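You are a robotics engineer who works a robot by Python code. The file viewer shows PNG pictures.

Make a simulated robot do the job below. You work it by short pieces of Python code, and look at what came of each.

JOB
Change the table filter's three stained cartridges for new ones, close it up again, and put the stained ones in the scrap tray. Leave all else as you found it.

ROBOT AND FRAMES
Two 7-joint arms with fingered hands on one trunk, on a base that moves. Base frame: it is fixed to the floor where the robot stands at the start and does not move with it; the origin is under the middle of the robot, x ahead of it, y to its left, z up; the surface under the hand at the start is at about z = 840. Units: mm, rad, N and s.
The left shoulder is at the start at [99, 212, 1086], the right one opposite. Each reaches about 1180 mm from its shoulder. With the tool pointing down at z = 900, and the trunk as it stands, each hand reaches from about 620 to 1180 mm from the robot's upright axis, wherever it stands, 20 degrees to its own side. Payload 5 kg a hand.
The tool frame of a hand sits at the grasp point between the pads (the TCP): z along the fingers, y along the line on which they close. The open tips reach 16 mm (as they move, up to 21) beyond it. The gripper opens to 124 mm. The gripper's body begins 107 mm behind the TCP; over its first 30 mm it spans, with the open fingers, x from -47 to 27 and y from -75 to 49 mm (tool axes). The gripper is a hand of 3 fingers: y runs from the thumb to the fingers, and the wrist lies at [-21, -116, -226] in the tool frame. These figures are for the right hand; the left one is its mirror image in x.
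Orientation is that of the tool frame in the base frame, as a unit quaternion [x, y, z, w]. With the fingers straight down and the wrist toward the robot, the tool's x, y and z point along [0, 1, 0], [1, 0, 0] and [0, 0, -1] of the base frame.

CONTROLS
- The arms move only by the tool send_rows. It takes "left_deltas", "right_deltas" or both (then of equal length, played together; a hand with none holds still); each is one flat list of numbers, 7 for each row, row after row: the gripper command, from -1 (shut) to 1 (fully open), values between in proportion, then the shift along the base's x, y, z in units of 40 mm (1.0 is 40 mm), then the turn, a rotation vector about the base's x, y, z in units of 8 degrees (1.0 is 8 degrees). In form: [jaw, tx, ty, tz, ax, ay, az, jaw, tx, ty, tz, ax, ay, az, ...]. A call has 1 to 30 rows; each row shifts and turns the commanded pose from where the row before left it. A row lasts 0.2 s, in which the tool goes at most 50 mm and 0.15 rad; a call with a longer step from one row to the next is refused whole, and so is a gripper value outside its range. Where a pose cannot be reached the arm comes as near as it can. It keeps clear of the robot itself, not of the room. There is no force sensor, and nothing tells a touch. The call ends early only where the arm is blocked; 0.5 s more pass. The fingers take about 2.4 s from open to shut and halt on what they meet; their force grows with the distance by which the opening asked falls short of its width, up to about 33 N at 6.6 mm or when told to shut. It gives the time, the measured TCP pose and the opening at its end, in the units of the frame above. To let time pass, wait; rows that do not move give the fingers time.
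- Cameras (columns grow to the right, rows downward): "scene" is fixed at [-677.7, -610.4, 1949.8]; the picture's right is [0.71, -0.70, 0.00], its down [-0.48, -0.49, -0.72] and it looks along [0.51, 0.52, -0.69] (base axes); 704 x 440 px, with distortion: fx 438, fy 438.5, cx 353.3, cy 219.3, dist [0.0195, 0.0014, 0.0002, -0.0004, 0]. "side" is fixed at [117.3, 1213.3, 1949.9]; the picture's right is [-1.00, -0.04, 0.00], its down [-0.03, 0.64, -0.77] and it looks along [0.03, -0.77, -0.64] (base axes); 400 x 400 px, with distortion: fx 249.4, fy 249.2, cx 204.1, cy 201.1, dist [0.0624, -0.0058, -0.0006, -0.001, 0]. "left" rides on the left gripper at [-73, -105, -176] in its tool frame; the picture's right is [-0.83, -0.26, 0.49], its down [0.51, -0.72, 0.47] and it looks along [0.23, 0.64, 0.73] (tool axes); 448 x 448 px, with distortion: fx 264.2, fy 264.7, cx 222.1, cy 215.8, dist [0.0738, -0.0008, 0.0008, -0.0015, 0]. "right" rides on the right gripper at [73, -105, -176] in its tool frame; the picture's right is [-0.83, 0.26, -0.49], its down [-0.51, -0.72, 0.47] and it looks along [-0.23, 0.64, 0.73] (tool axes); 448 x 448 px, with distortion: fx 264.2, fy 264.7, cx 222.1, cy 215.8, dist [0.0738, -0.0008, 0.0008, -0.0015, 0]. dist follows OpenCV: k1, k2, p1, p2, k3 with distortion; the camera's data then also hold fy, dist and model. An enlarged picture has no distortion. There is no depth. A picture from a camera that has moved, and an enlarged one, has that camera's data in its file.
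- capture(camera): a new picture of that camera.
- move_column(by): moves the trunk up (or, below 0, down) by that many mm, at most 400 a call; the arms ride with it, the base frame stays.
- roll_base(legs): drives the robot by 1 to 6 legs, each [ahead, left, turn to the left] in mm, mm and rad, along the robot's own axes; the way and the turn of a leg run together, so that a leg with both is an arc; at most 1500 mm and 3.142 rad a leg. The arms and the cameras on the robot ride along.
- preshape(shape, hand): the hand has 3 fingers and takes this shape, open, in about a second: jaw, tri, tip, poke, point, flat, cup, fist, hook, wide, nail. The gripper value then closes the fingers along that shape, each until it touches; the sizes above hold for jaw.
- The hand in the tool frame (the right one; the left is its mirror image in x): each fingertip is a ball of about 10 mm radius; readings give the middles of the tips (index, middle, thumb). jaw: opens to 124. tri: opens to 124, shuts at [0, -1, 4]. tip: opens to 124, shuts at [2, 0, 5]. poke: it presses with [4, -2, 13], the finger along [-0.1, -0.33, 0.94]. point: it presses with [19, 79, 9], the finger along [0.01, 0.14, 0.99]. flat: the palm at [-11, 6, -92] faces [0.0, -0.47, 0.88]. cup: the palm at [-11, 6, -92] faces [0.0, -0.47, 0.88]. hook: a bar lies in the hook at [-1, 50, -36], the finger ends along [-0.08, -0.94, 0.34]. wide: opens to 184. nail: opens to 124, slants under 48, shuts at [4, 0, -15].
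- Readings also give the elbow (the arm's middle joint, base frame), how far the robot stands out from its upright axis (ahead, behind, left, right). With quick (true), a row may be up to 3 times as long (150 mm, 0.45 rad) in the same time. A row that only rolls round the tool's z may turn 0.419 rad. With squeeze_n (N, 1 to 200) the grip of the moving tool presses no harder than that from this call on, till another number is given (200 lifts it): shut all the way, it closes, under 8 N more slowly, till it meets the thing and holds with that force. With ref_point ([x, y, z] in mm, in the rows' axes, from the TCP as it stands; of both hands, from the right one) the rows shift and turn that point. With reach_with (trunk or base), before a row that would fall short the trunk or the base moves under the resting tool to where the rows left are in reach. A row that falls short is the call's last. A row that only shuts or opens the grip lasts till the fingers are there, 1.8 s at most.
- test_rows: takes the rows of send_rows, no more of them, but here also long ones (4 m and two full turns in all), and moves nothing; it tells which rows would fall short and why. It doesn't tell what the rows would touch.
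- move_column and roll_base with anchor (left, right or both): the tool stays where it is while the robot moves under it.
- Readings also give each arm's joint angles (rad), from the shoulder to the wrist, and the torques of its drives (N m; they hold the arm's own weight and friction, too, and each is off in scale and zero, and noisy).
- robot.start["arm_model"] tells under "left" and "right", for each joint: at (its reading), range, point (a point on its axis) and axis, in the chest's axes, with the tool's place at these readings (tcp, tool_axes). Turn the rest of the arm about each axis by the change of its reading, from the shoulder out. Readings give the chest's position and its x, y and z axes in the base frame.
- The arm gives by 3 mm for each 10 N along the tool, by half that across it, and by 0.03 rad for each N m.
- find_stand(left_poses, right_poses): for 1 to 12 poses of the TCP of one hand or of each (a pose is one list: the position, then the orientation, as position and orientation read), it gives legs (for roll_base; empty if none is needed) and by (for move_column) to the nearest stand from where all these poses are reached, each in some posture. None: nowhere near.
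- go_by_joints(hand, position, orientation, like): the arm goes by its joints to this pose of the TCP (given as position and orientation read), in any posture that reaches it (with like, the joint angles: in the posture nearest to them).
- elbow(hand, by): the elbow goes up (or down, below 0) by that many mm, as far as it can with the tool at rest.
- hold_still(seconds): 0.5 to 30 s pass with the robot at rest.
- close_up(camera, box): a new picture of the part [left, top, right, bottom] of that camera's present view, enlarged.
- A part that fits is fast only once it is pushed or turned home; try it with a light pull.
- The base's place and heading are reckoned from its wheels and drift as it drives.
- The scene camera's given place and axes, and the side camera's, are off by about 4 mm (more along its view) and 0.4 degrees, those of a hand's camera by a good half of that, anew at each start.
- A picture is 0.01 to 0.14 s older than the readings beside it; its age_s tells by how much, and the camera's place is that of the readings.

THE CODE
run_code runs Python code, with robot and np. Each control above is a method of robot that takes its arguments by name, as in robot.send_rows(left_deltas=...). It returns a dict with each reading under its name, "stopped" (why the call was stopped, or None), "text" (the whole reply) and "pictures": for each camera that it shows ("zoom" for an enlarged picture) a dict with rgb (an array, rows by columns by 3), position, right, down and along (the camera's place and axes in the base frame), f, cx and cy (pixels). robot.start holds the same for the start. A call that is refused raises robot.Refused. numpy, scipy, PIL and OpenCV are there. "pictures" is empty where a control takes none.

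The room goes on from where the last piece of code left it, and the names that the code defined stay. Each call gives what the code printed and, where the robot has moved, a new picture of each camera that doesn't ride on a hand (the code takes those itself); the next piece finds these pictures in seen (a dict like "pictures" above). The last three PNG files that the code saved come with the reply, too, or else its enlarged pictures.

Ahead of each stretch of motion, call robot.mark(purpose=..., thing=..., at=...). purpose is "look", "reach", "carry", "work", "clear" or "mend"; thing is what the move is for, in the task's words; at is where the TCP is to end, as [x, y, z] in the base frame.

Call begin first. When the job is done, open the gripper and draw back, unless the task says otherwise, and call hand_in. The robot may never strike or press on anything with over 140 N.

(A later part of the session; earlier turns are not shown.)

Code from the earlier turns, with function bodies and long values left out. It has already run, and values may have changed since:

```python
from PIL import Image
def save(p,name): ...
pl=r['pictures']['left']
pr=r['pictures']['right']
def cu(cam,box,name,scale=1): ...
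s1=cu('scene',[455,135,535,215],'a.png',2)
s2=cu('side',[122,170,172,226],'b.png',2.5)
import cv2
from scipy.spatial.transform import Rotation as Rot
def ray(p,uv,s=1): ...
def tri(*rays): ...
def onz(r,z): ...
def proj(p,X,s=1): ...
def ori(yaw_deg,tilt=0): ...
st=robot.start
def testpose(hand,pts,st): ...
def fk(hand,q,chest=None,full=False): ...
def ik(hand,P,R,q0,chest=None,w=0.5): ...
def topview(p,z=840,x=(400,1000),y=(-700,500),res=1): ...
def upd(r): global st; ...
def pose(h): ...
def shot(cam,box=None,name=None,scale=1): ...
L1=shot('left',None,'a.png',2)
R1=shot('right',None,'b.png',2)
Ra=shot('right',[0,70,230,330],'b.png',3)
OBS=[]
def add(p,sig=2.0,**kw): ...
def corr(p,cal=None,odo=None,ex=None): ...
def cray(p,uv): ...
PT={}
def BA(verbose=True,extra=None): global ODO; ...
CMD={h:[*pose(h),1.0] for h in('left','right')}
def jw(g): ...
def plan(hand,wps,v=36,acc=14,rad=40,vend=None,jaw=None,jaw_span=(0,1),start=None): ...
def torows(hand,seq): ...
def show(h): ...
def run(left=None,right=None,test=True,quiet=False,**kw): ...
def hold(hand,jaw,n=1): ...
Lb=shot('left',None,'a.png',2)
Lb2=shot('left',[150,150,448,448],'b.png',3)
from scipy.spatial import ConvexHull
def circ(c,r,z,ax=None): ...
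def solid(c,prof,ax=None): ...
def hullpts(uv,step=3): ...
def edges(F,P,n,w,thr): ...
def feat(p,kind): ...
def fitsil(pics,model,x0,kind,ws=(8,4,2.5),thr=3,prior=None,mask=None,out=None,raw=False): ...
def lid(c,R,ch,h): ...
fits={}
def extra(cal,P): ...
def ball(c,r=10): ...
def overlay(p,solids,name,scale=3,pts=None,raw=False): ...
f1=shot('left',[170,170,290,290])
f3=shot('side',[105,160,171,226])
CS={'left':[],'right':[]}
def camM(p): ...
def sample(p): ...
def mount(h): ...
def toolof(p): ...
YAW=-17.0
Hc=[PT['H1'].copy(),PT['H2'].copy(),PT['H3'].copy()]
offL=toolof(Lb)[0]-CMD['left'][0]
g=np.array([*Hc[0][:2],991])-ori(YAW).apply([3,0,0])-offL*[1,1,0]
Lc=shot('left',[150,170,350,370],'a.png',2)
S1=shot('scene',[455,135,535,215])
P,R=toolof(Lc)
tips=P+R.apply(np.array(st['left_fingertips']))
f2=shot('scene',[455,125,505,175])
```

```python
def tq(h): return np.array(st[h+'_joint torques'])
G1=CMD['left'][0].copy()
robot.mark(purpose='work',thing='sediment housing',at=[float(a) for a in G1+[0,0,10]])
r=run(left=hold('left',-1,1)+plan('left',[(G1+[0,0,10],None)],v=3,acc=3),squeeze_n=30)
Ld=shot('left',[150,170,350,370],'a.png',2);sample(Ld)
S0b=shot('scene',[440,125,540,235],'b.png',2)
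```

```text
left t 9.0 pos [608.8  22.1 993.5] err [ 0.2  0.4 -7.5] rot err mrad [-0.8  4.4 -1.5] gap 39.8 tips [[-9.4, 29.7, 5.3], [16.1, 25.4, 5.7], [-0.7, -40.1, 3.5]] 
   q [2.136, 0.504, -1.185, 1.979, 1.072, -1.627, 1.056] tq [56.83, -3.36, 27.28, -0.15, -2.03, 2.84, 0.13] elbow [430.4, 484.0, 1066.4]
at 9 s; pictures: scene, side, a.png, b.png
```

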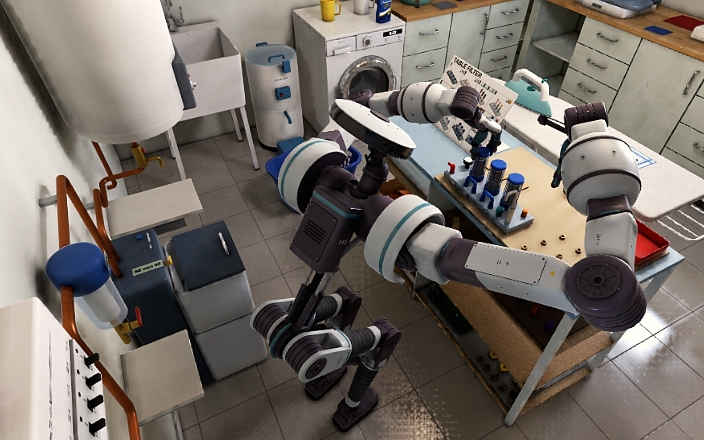

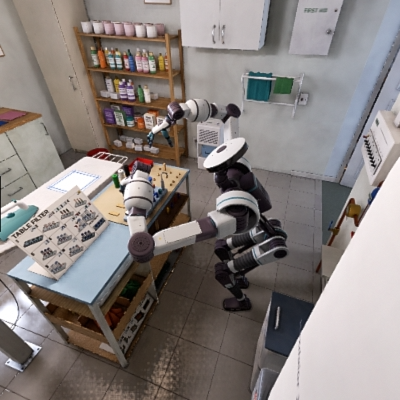

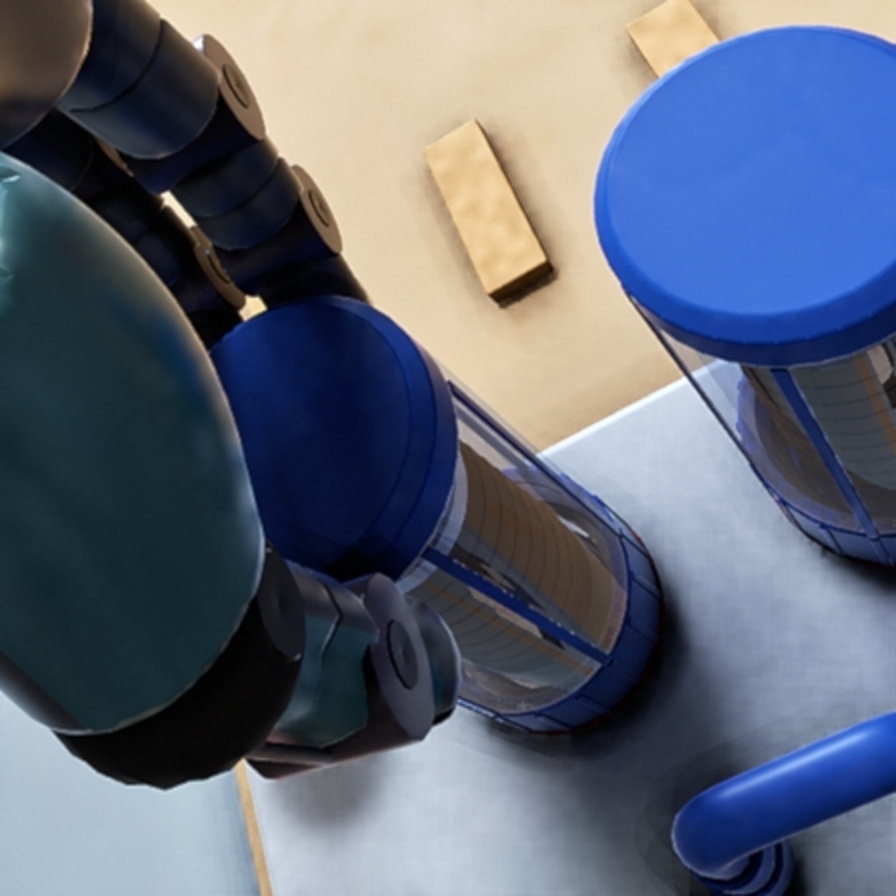

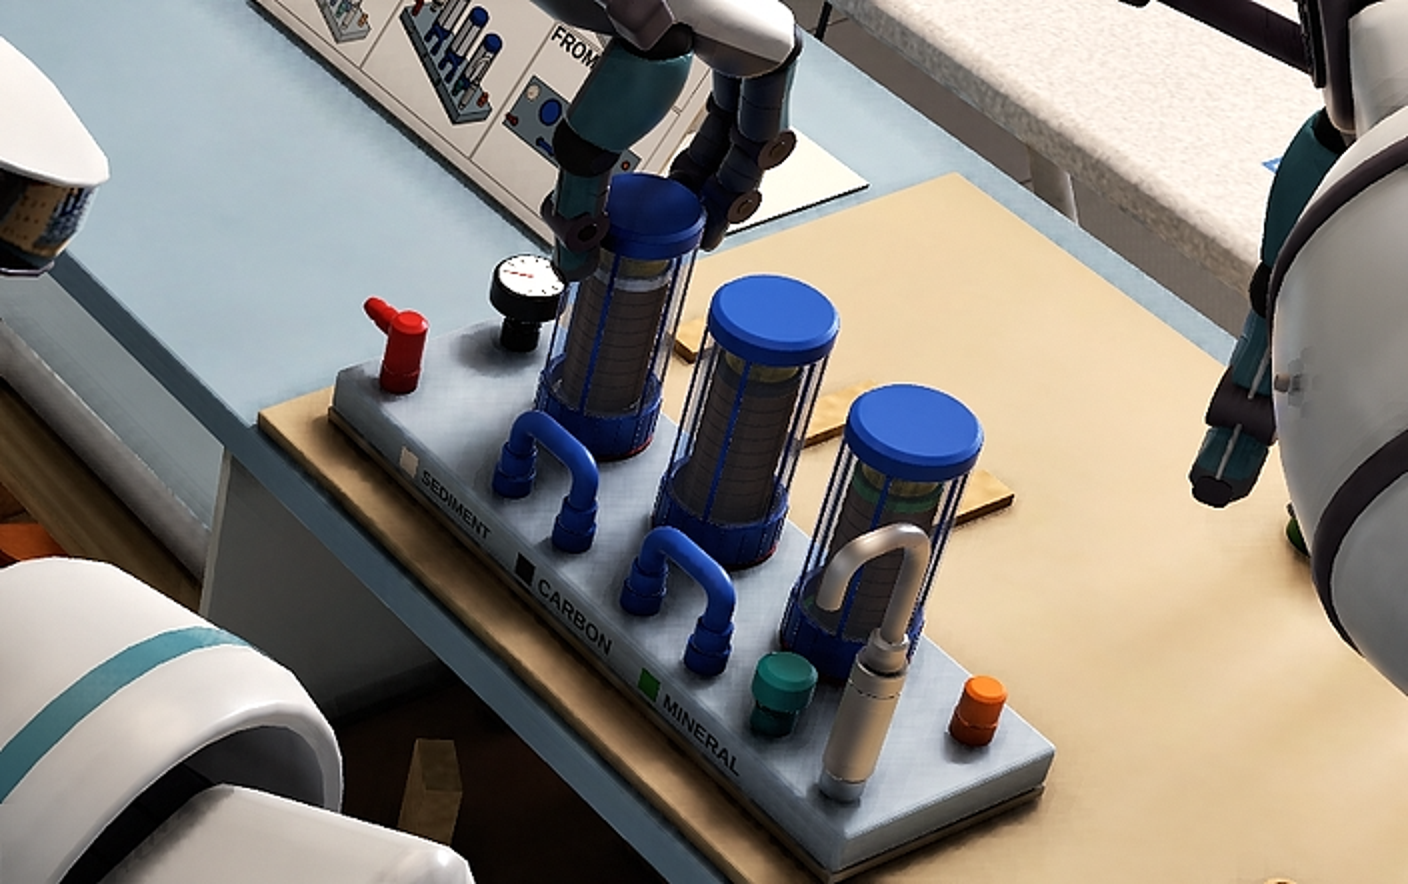

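```python
a=shot('scene',[422,70,495,116],'a.png',2)
b=shot('left',[255,235,375,355],'b.png',2.5)
c=shot('side',[14,215,80,281],'c.png',3)
```

```text
at 9 s; pictures: a.png, b.png, c.png
```

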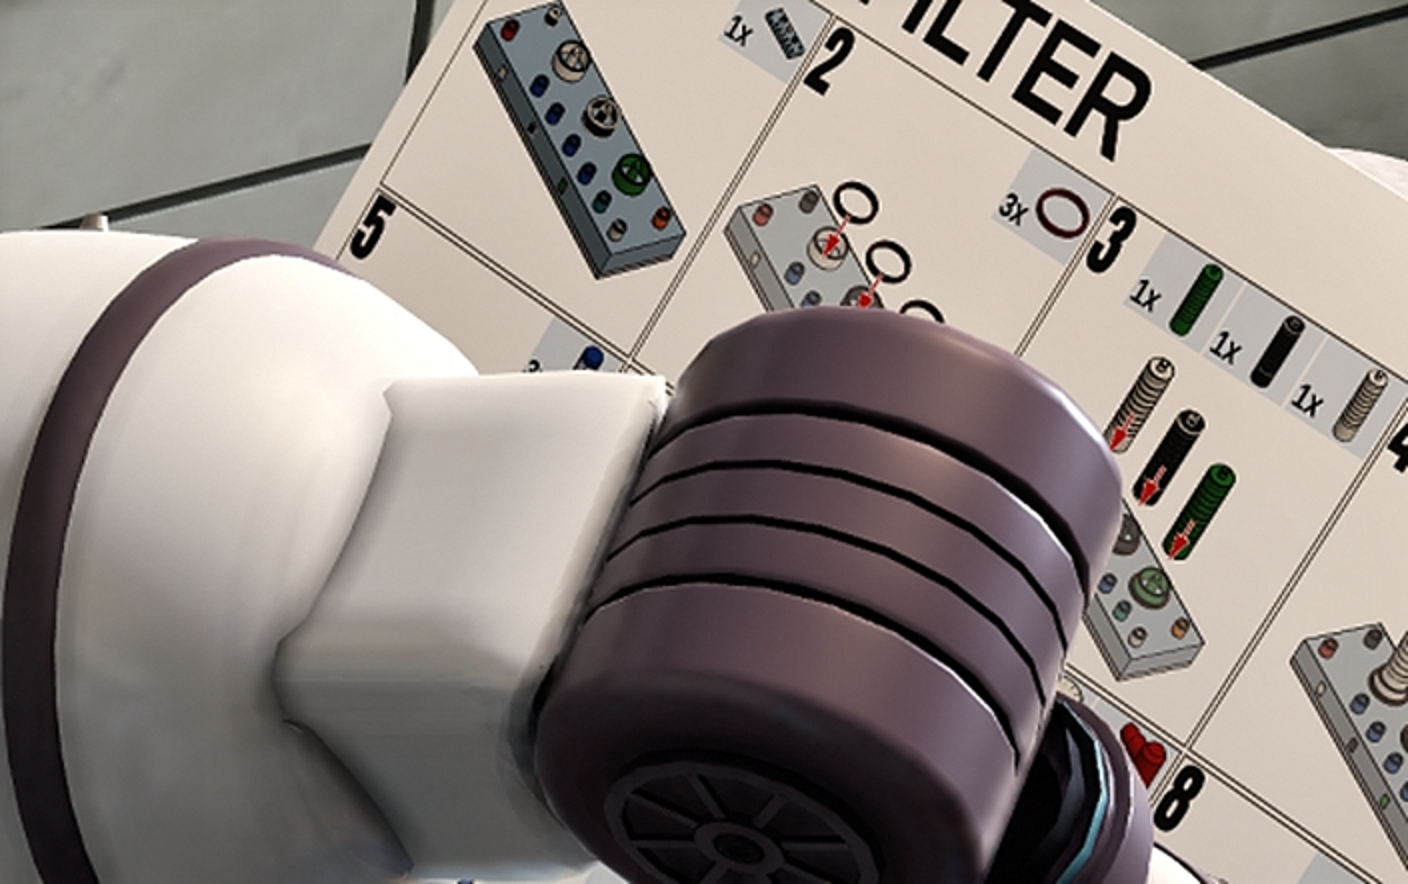

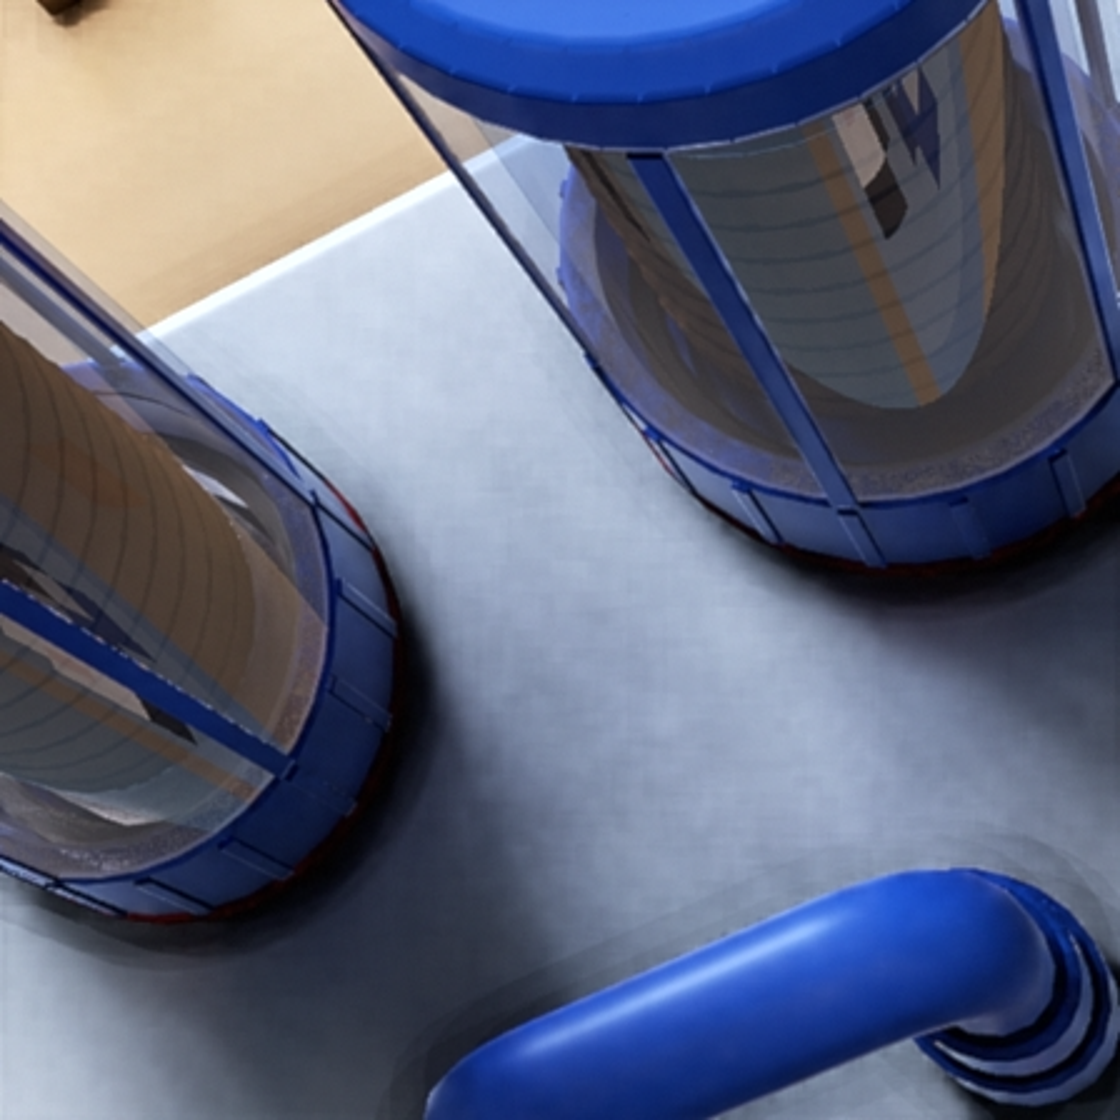

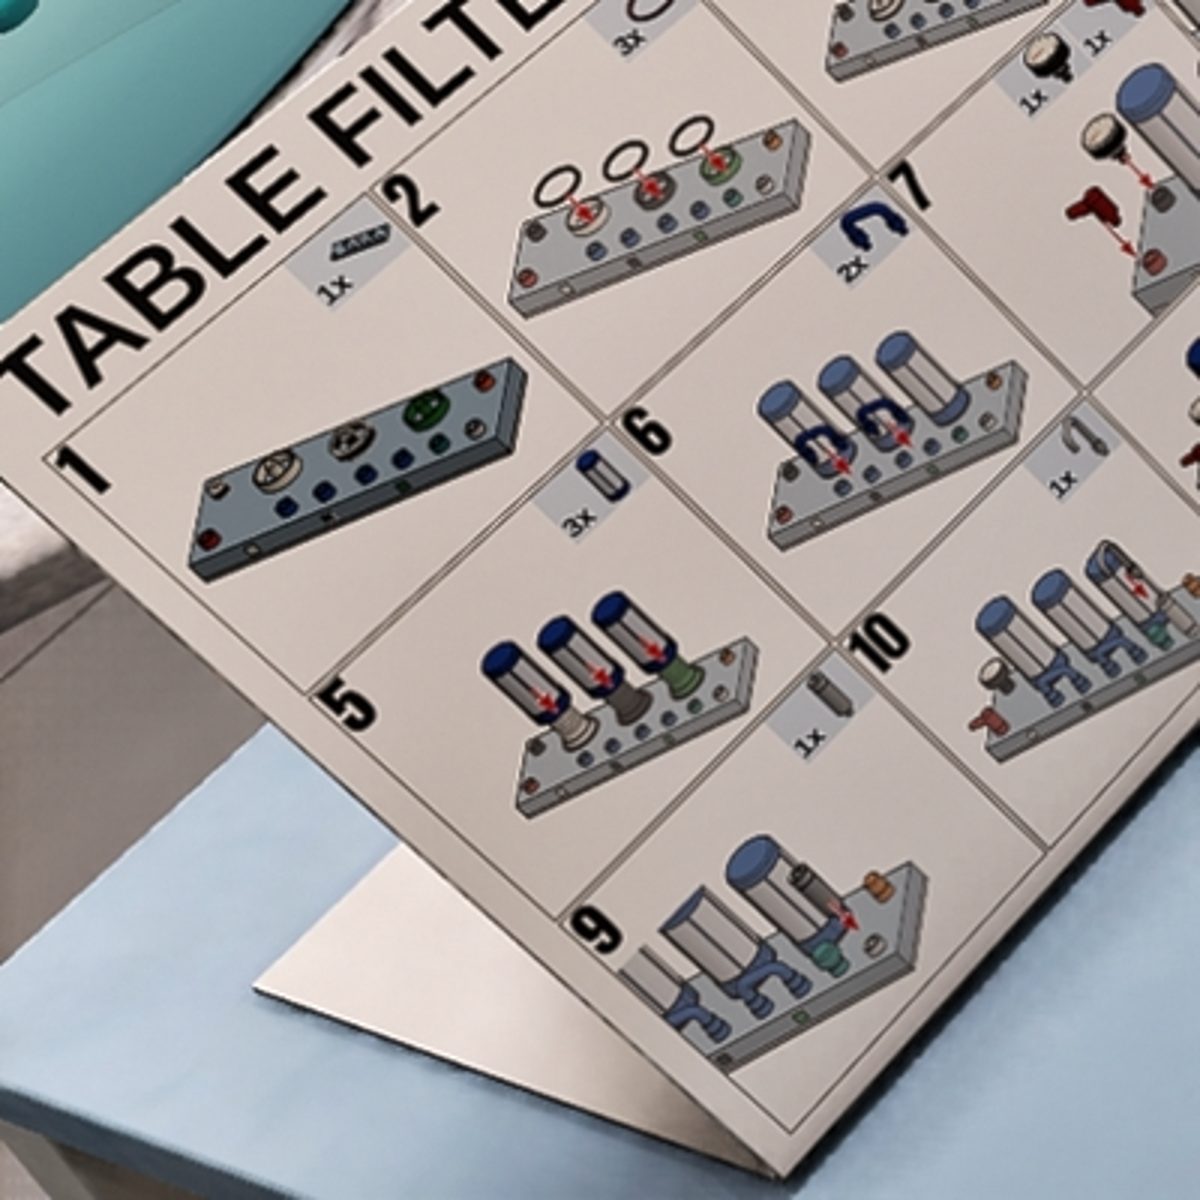

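```python
def turnseq(hand,axis_xy,deg,dz=0,step=6,jaw=None,start=None,ramp=True):
    p0,R0_,j=CMD[hand] if start is None else start
    n=max(2,int(np.ceil(abs(deg)/step))+(1 if ramp else 0));out=[]
    w=np.ones(n)
    if ramp: w[0]=w[-1]=.5
    for t in np.cumsum(w)/w.sum():
        Rz=Rot.from_euler('z',deg*t,degrees=True);c=np.array([axis_xy[0],axis_xy[1],p0[2]])
        out.append((c+Rz.apply(p0-c)+[0,0,dz*t],Rz*R0_,j if jaw is None else jaw))
    return out
AX1=(G1+ori(YAW).apply([0.7,-3,0]))[:2];print(AX1)
robot.mark(purpose='work',thing='sediment housing',at=[float(a) for a in G1+[0,0,3]])
s=plan('left',[(G1+[0,0,3],None)],v=4,acc=4)
s+=turnseq('left',AX1,12,0,step=4,start=s[-1])
r=run(left=s)
Le=shot('left',[150,170,350,370],'a.png',2);sample(Le)
S0c=shot('scene',[455,135,535,215],'b.png',2)
```

```text
[605.9  23.2]
left t 10.7 pos [609.4  23.5 993.6] err [ 0.6  1.3 -0.4] rot err mrad [-2.9 -2.7 -1.8] gap 39.6 tips [[-9.1, 27.9, 4.7], [16.1, 25.4, 5.7], [-0.7, -40.1, 3.5]] 
   q [2.149, 0.471, -1.215, 1.981, 1.012, -1.738, 1.262] tq [46.85, -3.77, 19.13, 0.9, -0.73, 1.14, -0.34] elbow [435.9, 470.4, 1075.3]
at 11 s; pictures: scene, side, a.png, b.png
```

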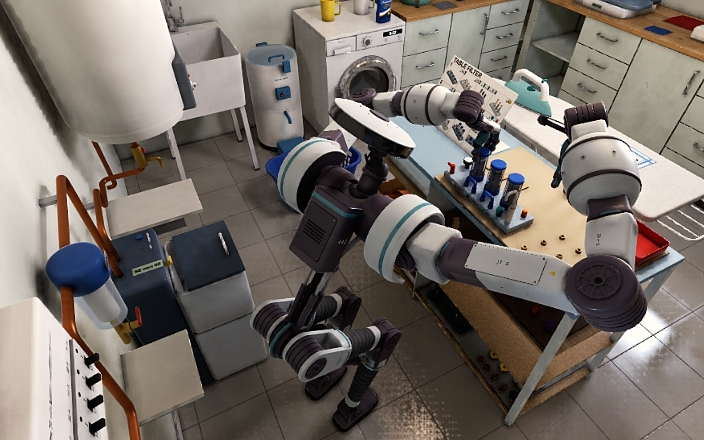

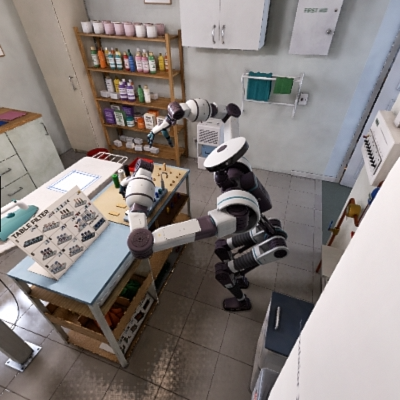

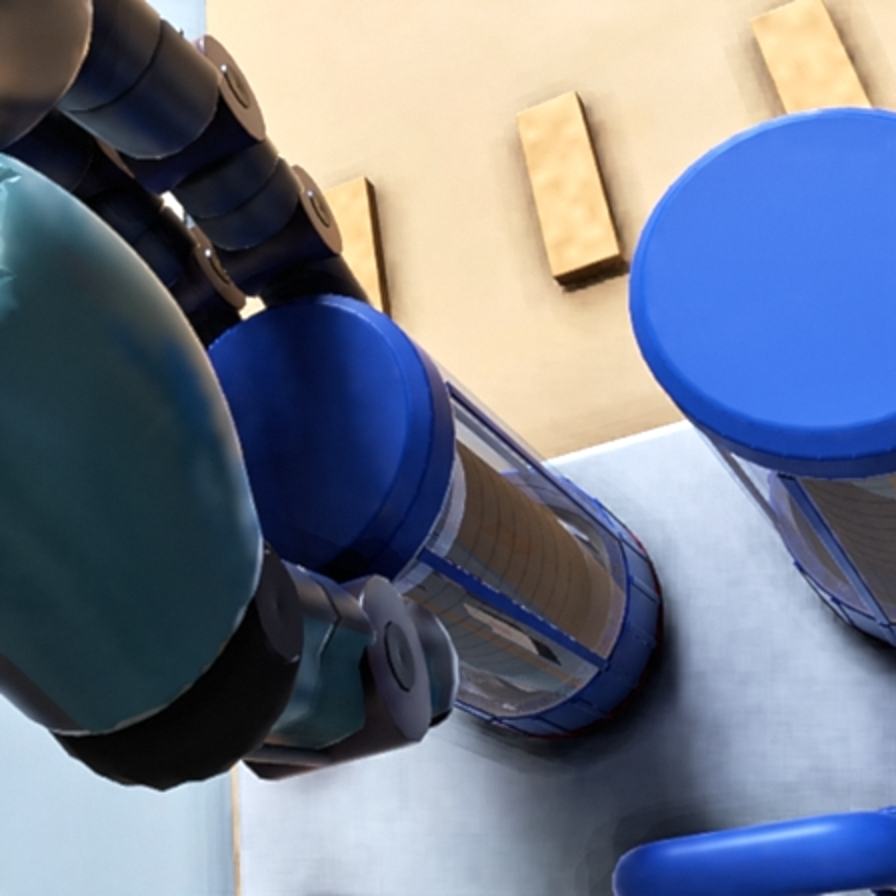

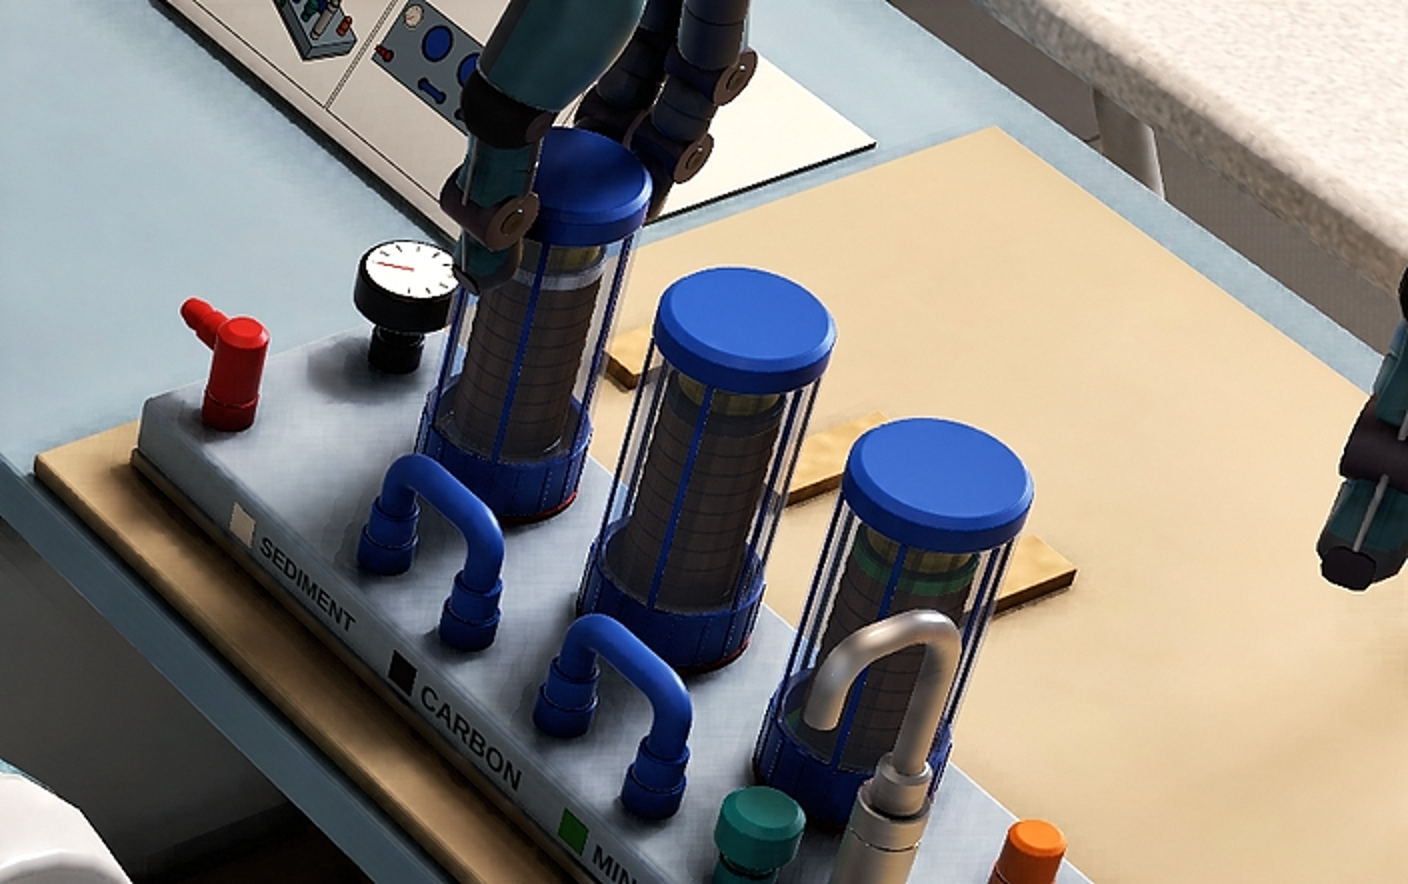

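```python
def lidfit(p,c0,free='z',out=None,ws=(6,3,2)):
    if free=='z':
        x,m,n=fitsil([p],lambda x,_:[lid([c0[0],c0[1],x[0]],27.7,3,12)],[c0[2]],'blue',ws=ws,out=out);return x[0]
    x,m,n=fitsil([p],lambda x,_:[lid([x[0],x[1],c0[2]],27.7,3,12)],c0[:2],'blue',ws=ws,out=out);return x
print([round(lidfit(p,Hc[0]),2) for p in (s1,S1,S0c)])
for d in (40,60,80,100,120):
    s=turnseq('left',AX1,d,0,step=8)
    print(d,robot.test_rows(left_deltas=sum(torows('left',s),[]))['text'].split('\n')[0])
```

```text
[np.float64(1005.95), np.float64(1005.86), np.float64(1006.02)]
40 every row is in reach
60 every row is in reach
80 every row is in reach
100 every row is in reach
120 every row is in reach
at 11 s; pictures: scene, side
```

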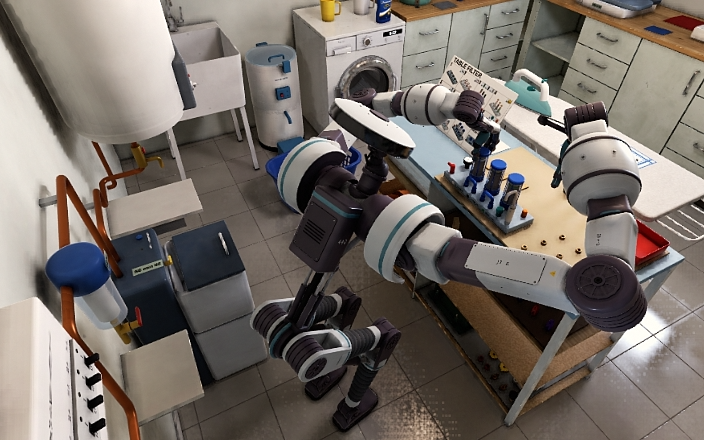

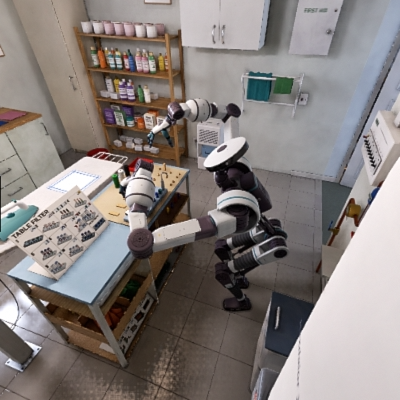

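```python
robot.mark(purpose='work',thing='sediment housing',at=[float(a) for a in G1+[0,0,5]])
r=run(left=turnseq('left',AX1,38,2,step=6))
Lf=shot('left',[150,170,350,370],'a.png',2);sample(Lf)
S0d=shot('scene',[455,135,535,215],'b.png',2)
print(lidfit(S0d,Hc[0],out='c.png'))
```

```text
left t 12.7 pos [608.3  25.3 993.8] err [-0.5  1.  -2.2] rot err mrad [ 0.  0. -4.] gap 39.4 tips [[-7.4, 28.7, 5.5], [16.1, 25.4, 5.7], [-0.7, -40.1, 3.5]] 
   q [2.487, 0.361, -1.602, 1.876, 1.267, -1.855, 1.998] tq [49.49, -2.05, 21.99, -6.11, -1.69, 0.32, -0.05] elbow [436.9, 416.3, 1214.7]
1006.3800659069475
at 13 s; pictures: scene, side, a.png, b.png, c.png
```

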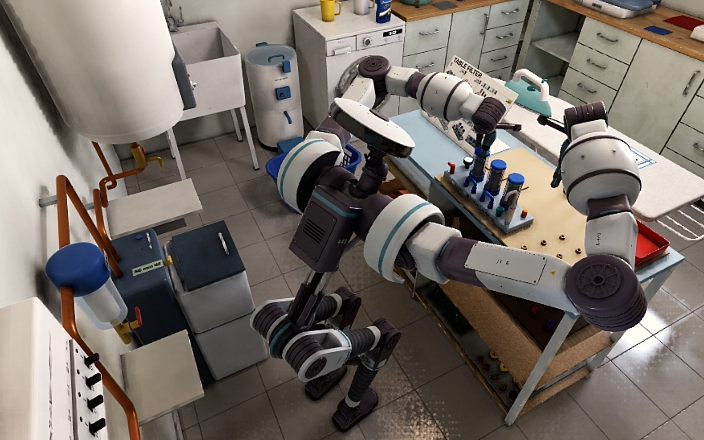

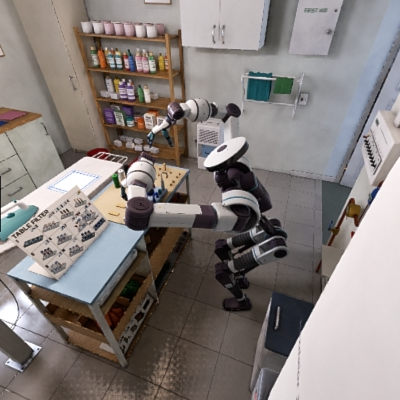

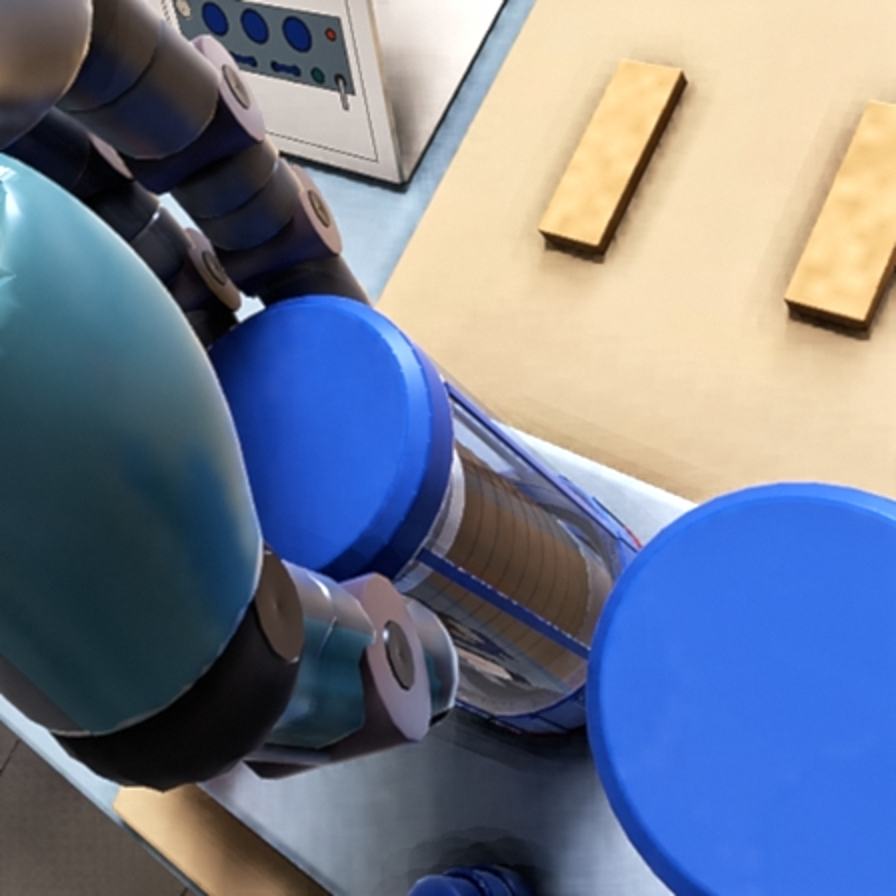

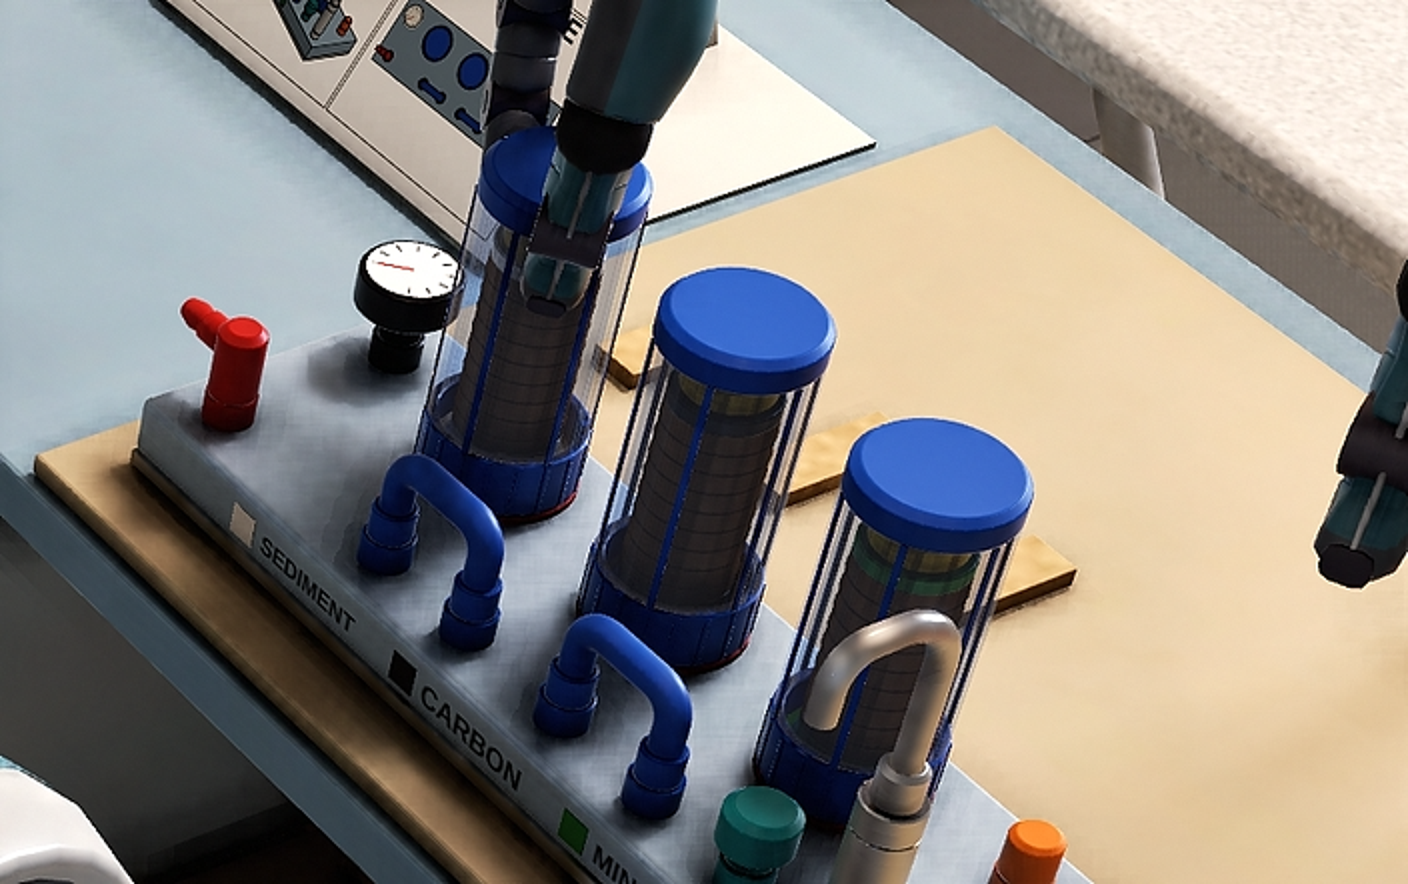

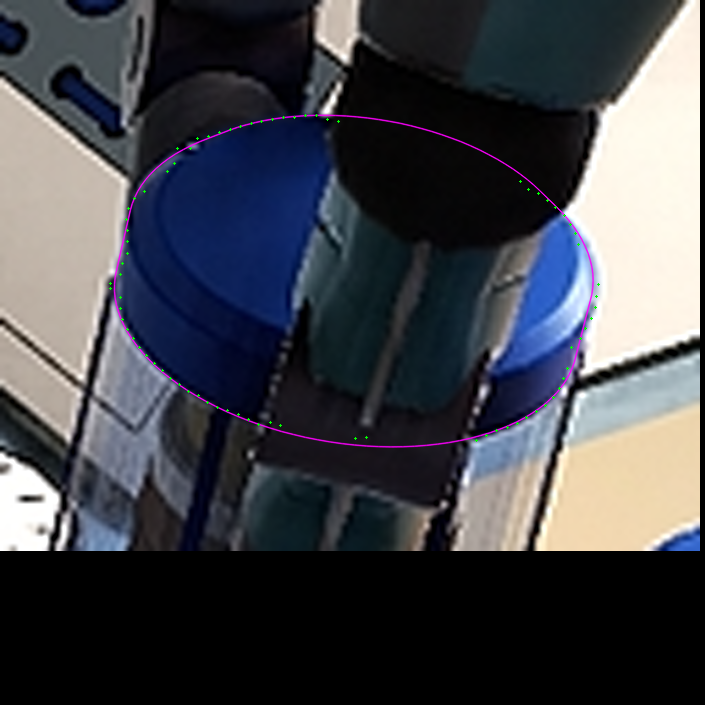

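```python
def chest(): return np.array(st['chest position']),np.array(st['chest axes']).T
for i in range(3):
    print('H',i+1)
    for rng in (range(-17,125,20),range(-37,-220,-30)):
        q=np.array([2.136,0.504,-1.185,1.979,1.072,-1.627,1.056])
        for y in rng:
            q,e,mg=ik('left',np.array([*Hc[i][:2],993]),ori(y),q,chest(),w=2)
            pts=fk('left',q,chest(),True)[2]
            print(y,np.array2string(q,precision=2),round(e,1),round(mg,2),'elb',pts[3],'wr',pts[5])
```

```text
H 1
-17 [ 2.34  0.56 -1.44  1.98  1.18 -1.44  1.15] 0.0 0.53 elb [ 413.6  506.2 1150.3] wr [ 502.6   77.6 1218.5]
3 [ 2.47  0.49 -1.58  1.97  1.19 -1.56  1.53] 0.0 0.44 elb [ 417.7  475.3 1202.6] wr [ 490.3   38.6 1218.5]
23 [ 2.59  0.39 -1.71  1.92  1.3  -1.67  1.88] 0.0 0.34 elb [ 417.7  433.1 1253.8] wr [ 492.2   -2.2 1218.5]
43 [ 2.68  0.29 -1.83  1.82  1.47 -1.74  2.19] 0.0 0.26 elb [ 413.8  386.2 1294.4] wr [ 507.9  -40.  1218.5]
63 [ 2.74  0.19 -1.93  1.71  1.68 -1.8   2.45] 0.0 0.21 elb [ 407.9  341.3 1322.1] wr [ 535.5  -70.1 1218.5]
83 [ 2.79  0.11 -2.03  1.58  1.91 -1.83  2.69] 0.0 0.18 elb [ 401.3  301.6 1339.5] wr [ 571.8  -88.9 1218.5]
103 [ 2.83  0.03 -2.14  1.45  2.15 -1.84  2.9 ] 0.0 0.11 elb [ 394.1  267.8 1350.9] wr [ 612.4  -94.2 1218.5]
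123 [ 2.93 -0.1  -2.41  1.34  2.52 -1.76  3.  ] 0.1 0.0 elb [ 365.2  209.9 1381.8] wr [ 652.3  -85.3 1218.5]
-37 [ 2.23  0.59 -1.32  1.95  1.27 -1.32  0.73] 0.0 0.56 elb [ 408.8  522.4 1108.2] wr [ 527.4  110.1 1218.5]
-67 [ 2.15  0.59 -1.22  1.83  1.57 -1.25  0.07] 0.0 0.69 elb [ 409.9  521.4 1076.8] wr [ 581.4  138.3 1218.5]
-97 [ 2.15  0.53 -1.22  1.65  1.89 -1.35 -0.56] 0.0 0.65 elb [ 424.3  494.1 1076.1] wr [ 642.3  135.7 1218.5]
-127 [ 2.23  0.43 -1.34  1.46  2.16 -1.55 -1.12] 0.0 0.46 elb [ 442.5  451.1 1109.3] wr [ 693.8  103.  1218.5]
-157 [ 2.38  0.31 -1.58  1.3   2.37 -1.75 -1.66] 0.0 0.25 elb [ 452.1  397.1 1170.9] wr [ 722.    49.  1218.6]
-187 [ 2.54  0.18 -1.84  1.23  2.46 -1.91 -2.21] 0.0 0.1 elb [ 446.2  336.4 1237.2] wr [ 719.4  -11.9 1218.6]
-217 [ 2.65  0.09 -1.98  1.26  2.36 -1.99 -2.73] 0.0 0.02 elb [ 432.8  294.4 1280.2] wr [ 686.7  -63.3 1218.6]
H 2
-17 [ 2.38  0.39 -1.48  1.94  1.17 -1.47  1.28] 0.0 0.54 elb [ 442.1  430.6 1172.4] wr [ 476.2   -8.7 1218.5]
3 [ 2.51  0.31 -1.6   1.91  1.22 -1.58  1.65] 0.0 0.42 elb [ 439.1  394.6 1226. ] wr [ 464.   -47.7 1218.5]
23 [ 2.62  0.21 -1.72  1.84  1.36 -1.68  1.98] 0.0 0.33 elb [ 430.9  349.7 1273. ] wr [ 465.8  -88.5 1218.5]
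43 [ 2.7   0.11 -1.82  1.74  1.54 -1.75  2.27] 0.0 0.26 elb [ 419.6  303.4 1307. ] wr [ 481.5 -126.3 1218.5]
63 [ 2.75  0.02 -1.91  1.61  1.76 -1.8   2.51] 0.0 0.2 elb [ 407.9  260.7 1328.2] wr [ 509.2 -156.4 1218.5]
83 [ 2.79 -0.06 -2.    1.48  1.99 -1.84  2.74] 0.0 0.17 elb [ 397.1  224.1 1340.1] wr [ 545.5 -175.2 1218.5]
103 [ 2.83 -0.12 -2.12  1.35  2.24 -1.85  2.94] 0.0 0.06 elb [ 387.3  194.1 1346.7] wr [ 586.  -180.5 1218.5]
123 [ 2.96 -0.28 -2.44  1.25  2.68 -1.76  3.  ] 0.1 0.0 elb [ 341.9  128.2 1378.7] wr [ 626.  -171.6 1218.5]
-37 [ 2.27  0.43 -1.36  1.93  1.22 -1.35  0.87] 0.0 0.59 elb [ 441.   452.5 1124.3] wr [ 501.1   23.8 1218.5]
-67 [ 2.17  0.44 -1.24  1.82  1.49 -1.25  0.21] 0.0 0.69 elb [ 440.5  457.8 1082.6] wr [ 555.1   52.  1218.5]
-97 [ 2.15  0.39 -1.22  1.65  1.82 -1.31 -0.44] 0.0 0.69 elb [ 448.9  434.1 1075.7] wr [ 616.    49.4 1218.5]
-127 [ 2.21  0.3  -1.3   1.45  2.1  -1.5  -1.01] 0.0 0.5 elb [ 461.   390.8 1101.3] wr [ 667.4   16.8 1218.5]
-157 [ 2.35  0.18 -1.51  1.27  2.33 -1.72 -1.55] 0.0 0.29 elb [ 465.3  336.3 1157.8] wr [ 695.6  -37.3 1218.5]
-187 [ 2.5   0.06 -1.76  1.17  2.46 -1.89 -2.11] 0.0 0.11 elb [ 453.8  274.7 1223.1] wr [ 693.   -98.1 1218.6]
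-217 [ 2.62 -0.05 -1.93  1.18  2.4  -1.99 -2.65] 0.0 0.02 elb [ 433.7  227.6 1270.3] wr [ 660.4 -149.6 1218.6]
H 3
-17 [ 2.42  0.21 -1.5   1.87  1.17 -1.49  1.38] 0.0 0.52 elb [ 457.8  347.1 1190.5] wr [ 449.9  -94.9 1218.5]
3 [ 2.53  0.13 -1.61  1.82  1.25 -1.6   1.74] 0.0 0.41 elb [ 447.2  308.4 1241.7] wr [ 437.6 -133.9 1218.5]
23 [ 2.63  0.03 -1.71  1.73  1.41 -1.69  2.05] 0.0 0.32 elb [ 431.5  263.5 1282.5] wr [ 439.5 -174.8 1218.5]
43 [ 2.7  -0.06 -1.8   1.61  1.6  -1.77  2.31] 0.0 0.24 elb [ 414.3  219.2 1309.1] wr [ 455.2 -212.5 1218.5]
63 [ 2.75 -0.15 -1.88  1.48  1.82 -1.83  2.55] 0.0 0.18 elb [ 398.6  179.6 1322.9] wr [ 482.8 -242.7 1218.5]
83 [ 2.78 -0.22 -1.97  1.33  2.05 -1.87  2.77] 0.0 0.13 elb [ 386.1  146.8 1327.5] wr [ 519.1 -261.5 1218.5]
103 [ 2.8  -0.28 -2.07  1.2   2.29 -1.9   2.98] 0.0 0.02 elb [ 377.   122.  1326.9] wr [ 559.7 -266.8 1218.5]
123 [ 2.95 -0.4  -2.42  1.13  2.77 -1.8   3.  ] 15.3 0.0 elb [ 327.7   74.6 1361.5] wr [ 602.4 -244.3 1223.1]
-37 [ 2.3   0.26 -1.39  1.87  1.19 -1.37  0.99] 0.0 0.64 elb [ 461.9  373.4 1140.1] wr [ 474.7  -62.5 1218.5]
-67 [ 2.19  0.28 -1.27  1.78  1.41 -1.25  0.33] 0.0 0.69 elb [ 462.6  384.9 1091.1] wr [ 528.7  -34.3 1218.5]
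-97 [ 2.16  0.24 -1.24  1.61  1.75 -1.28 -0.33] 0.0 0.64 elb [ 466.3  365.5 1080. ] wr [ 589.6  -36.8 1218.5]
-127 [ 2.21  0.15 -1.29  1.41  2.05 -1.46 -0.92] 0.0 0.55 elb [ 471.8  322.1 1099.1] wr [ 641.   -69.5 1218.5]
-157 [ 2.32  0.04 -1.46  1.2   2.29 -1.69 -1.47] 0.0 0.32 elb [ 469.3  265.6 1149.1] wr [ 669.3 -123.5 1218.5]
-187 [ 2.47 -0.1  -1.7   1.06  2.45 -1.89 -2.03] 0.0 0.12 elb [ 451.1  202.5 1208.1] wr [ 666.7 -184.4 1218.6]
-217 [ 2.6  -0.21 -1.9   1.04  2.44 -2.01 -2.59] 0.1 0.0 elb [ 423.2  152.  1256.4] wr [ 634.  -235.8 1218.6]
at 13 s; pictures: none, as the robot has not moved
```

```python
robot.mark(purpose='work',thing='sediment housing',at=[float(a) for a in G1+[0,0,5]])
r=run(left=turnseq('left',AX1,30,0,step=7.5))
Lg=shot('left',[150,170,350,370],'a.png',2);sample(Lg)
S0e=shot('scene',[455,135,535,215],'b.png',2)
print(lidfit(S0e,Hc[0]))
for p in (Lc,Ld,Le,Lf,Lg):
    P,R=toolof(p);print(P,p['tool'][0],R.inv().apply(Hc[0]-P),R.inv().apply(Hc[0]-p['tool'][0]))
```

```text
left t 14.2 pos [607.8  26.6 994.7] err [-0.1  1.  -1.3] rot err mrad [0.  0.  1.2] gap 39.2 tips [[-7.4, 28.7, 5.5], [17.4, 26.5, 5.1], [-0.7, -40.1, 3.5]] 
   q [2.684, 0.222, -1.843, 1.714, 1.621, -1.876, 2.459] tq [51.49, 1.83, 19.16, -9.26, -2.31, -0.66, 0.0] elbow [420.4, 355.7, 1294.2]
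1006.6982375259778
[608.2  22.1 991.7] [608.5  23.3 992.9] [  0.9  -1.4 -14.2] [ -0.3  -1.4 -13.1]
[608.7  22.8 995.4] [608.8  22.1 993.5] [  0.   -1.7 -10.5] [  0.7  -2.  -12.4]
[609.6  22.2 994.1] [609.4  23.5 993.6] [  0.9  -2.6 -11.9] [ -0.4  -2.2 -12.4]
[608.4  24.5 993.4] [608.3  25.3 993.8] [ -0.3  -1.7 -12.6] [ -1.   -2.  -12.2]
[608.1  25.8 994.1] [607.8  26.6 994.7] [ -0.3  -2.7 -11.9] [ -0.9  -3.2 -11.2]
at 14 s; pictures: scene, side, a.png, b.png
```

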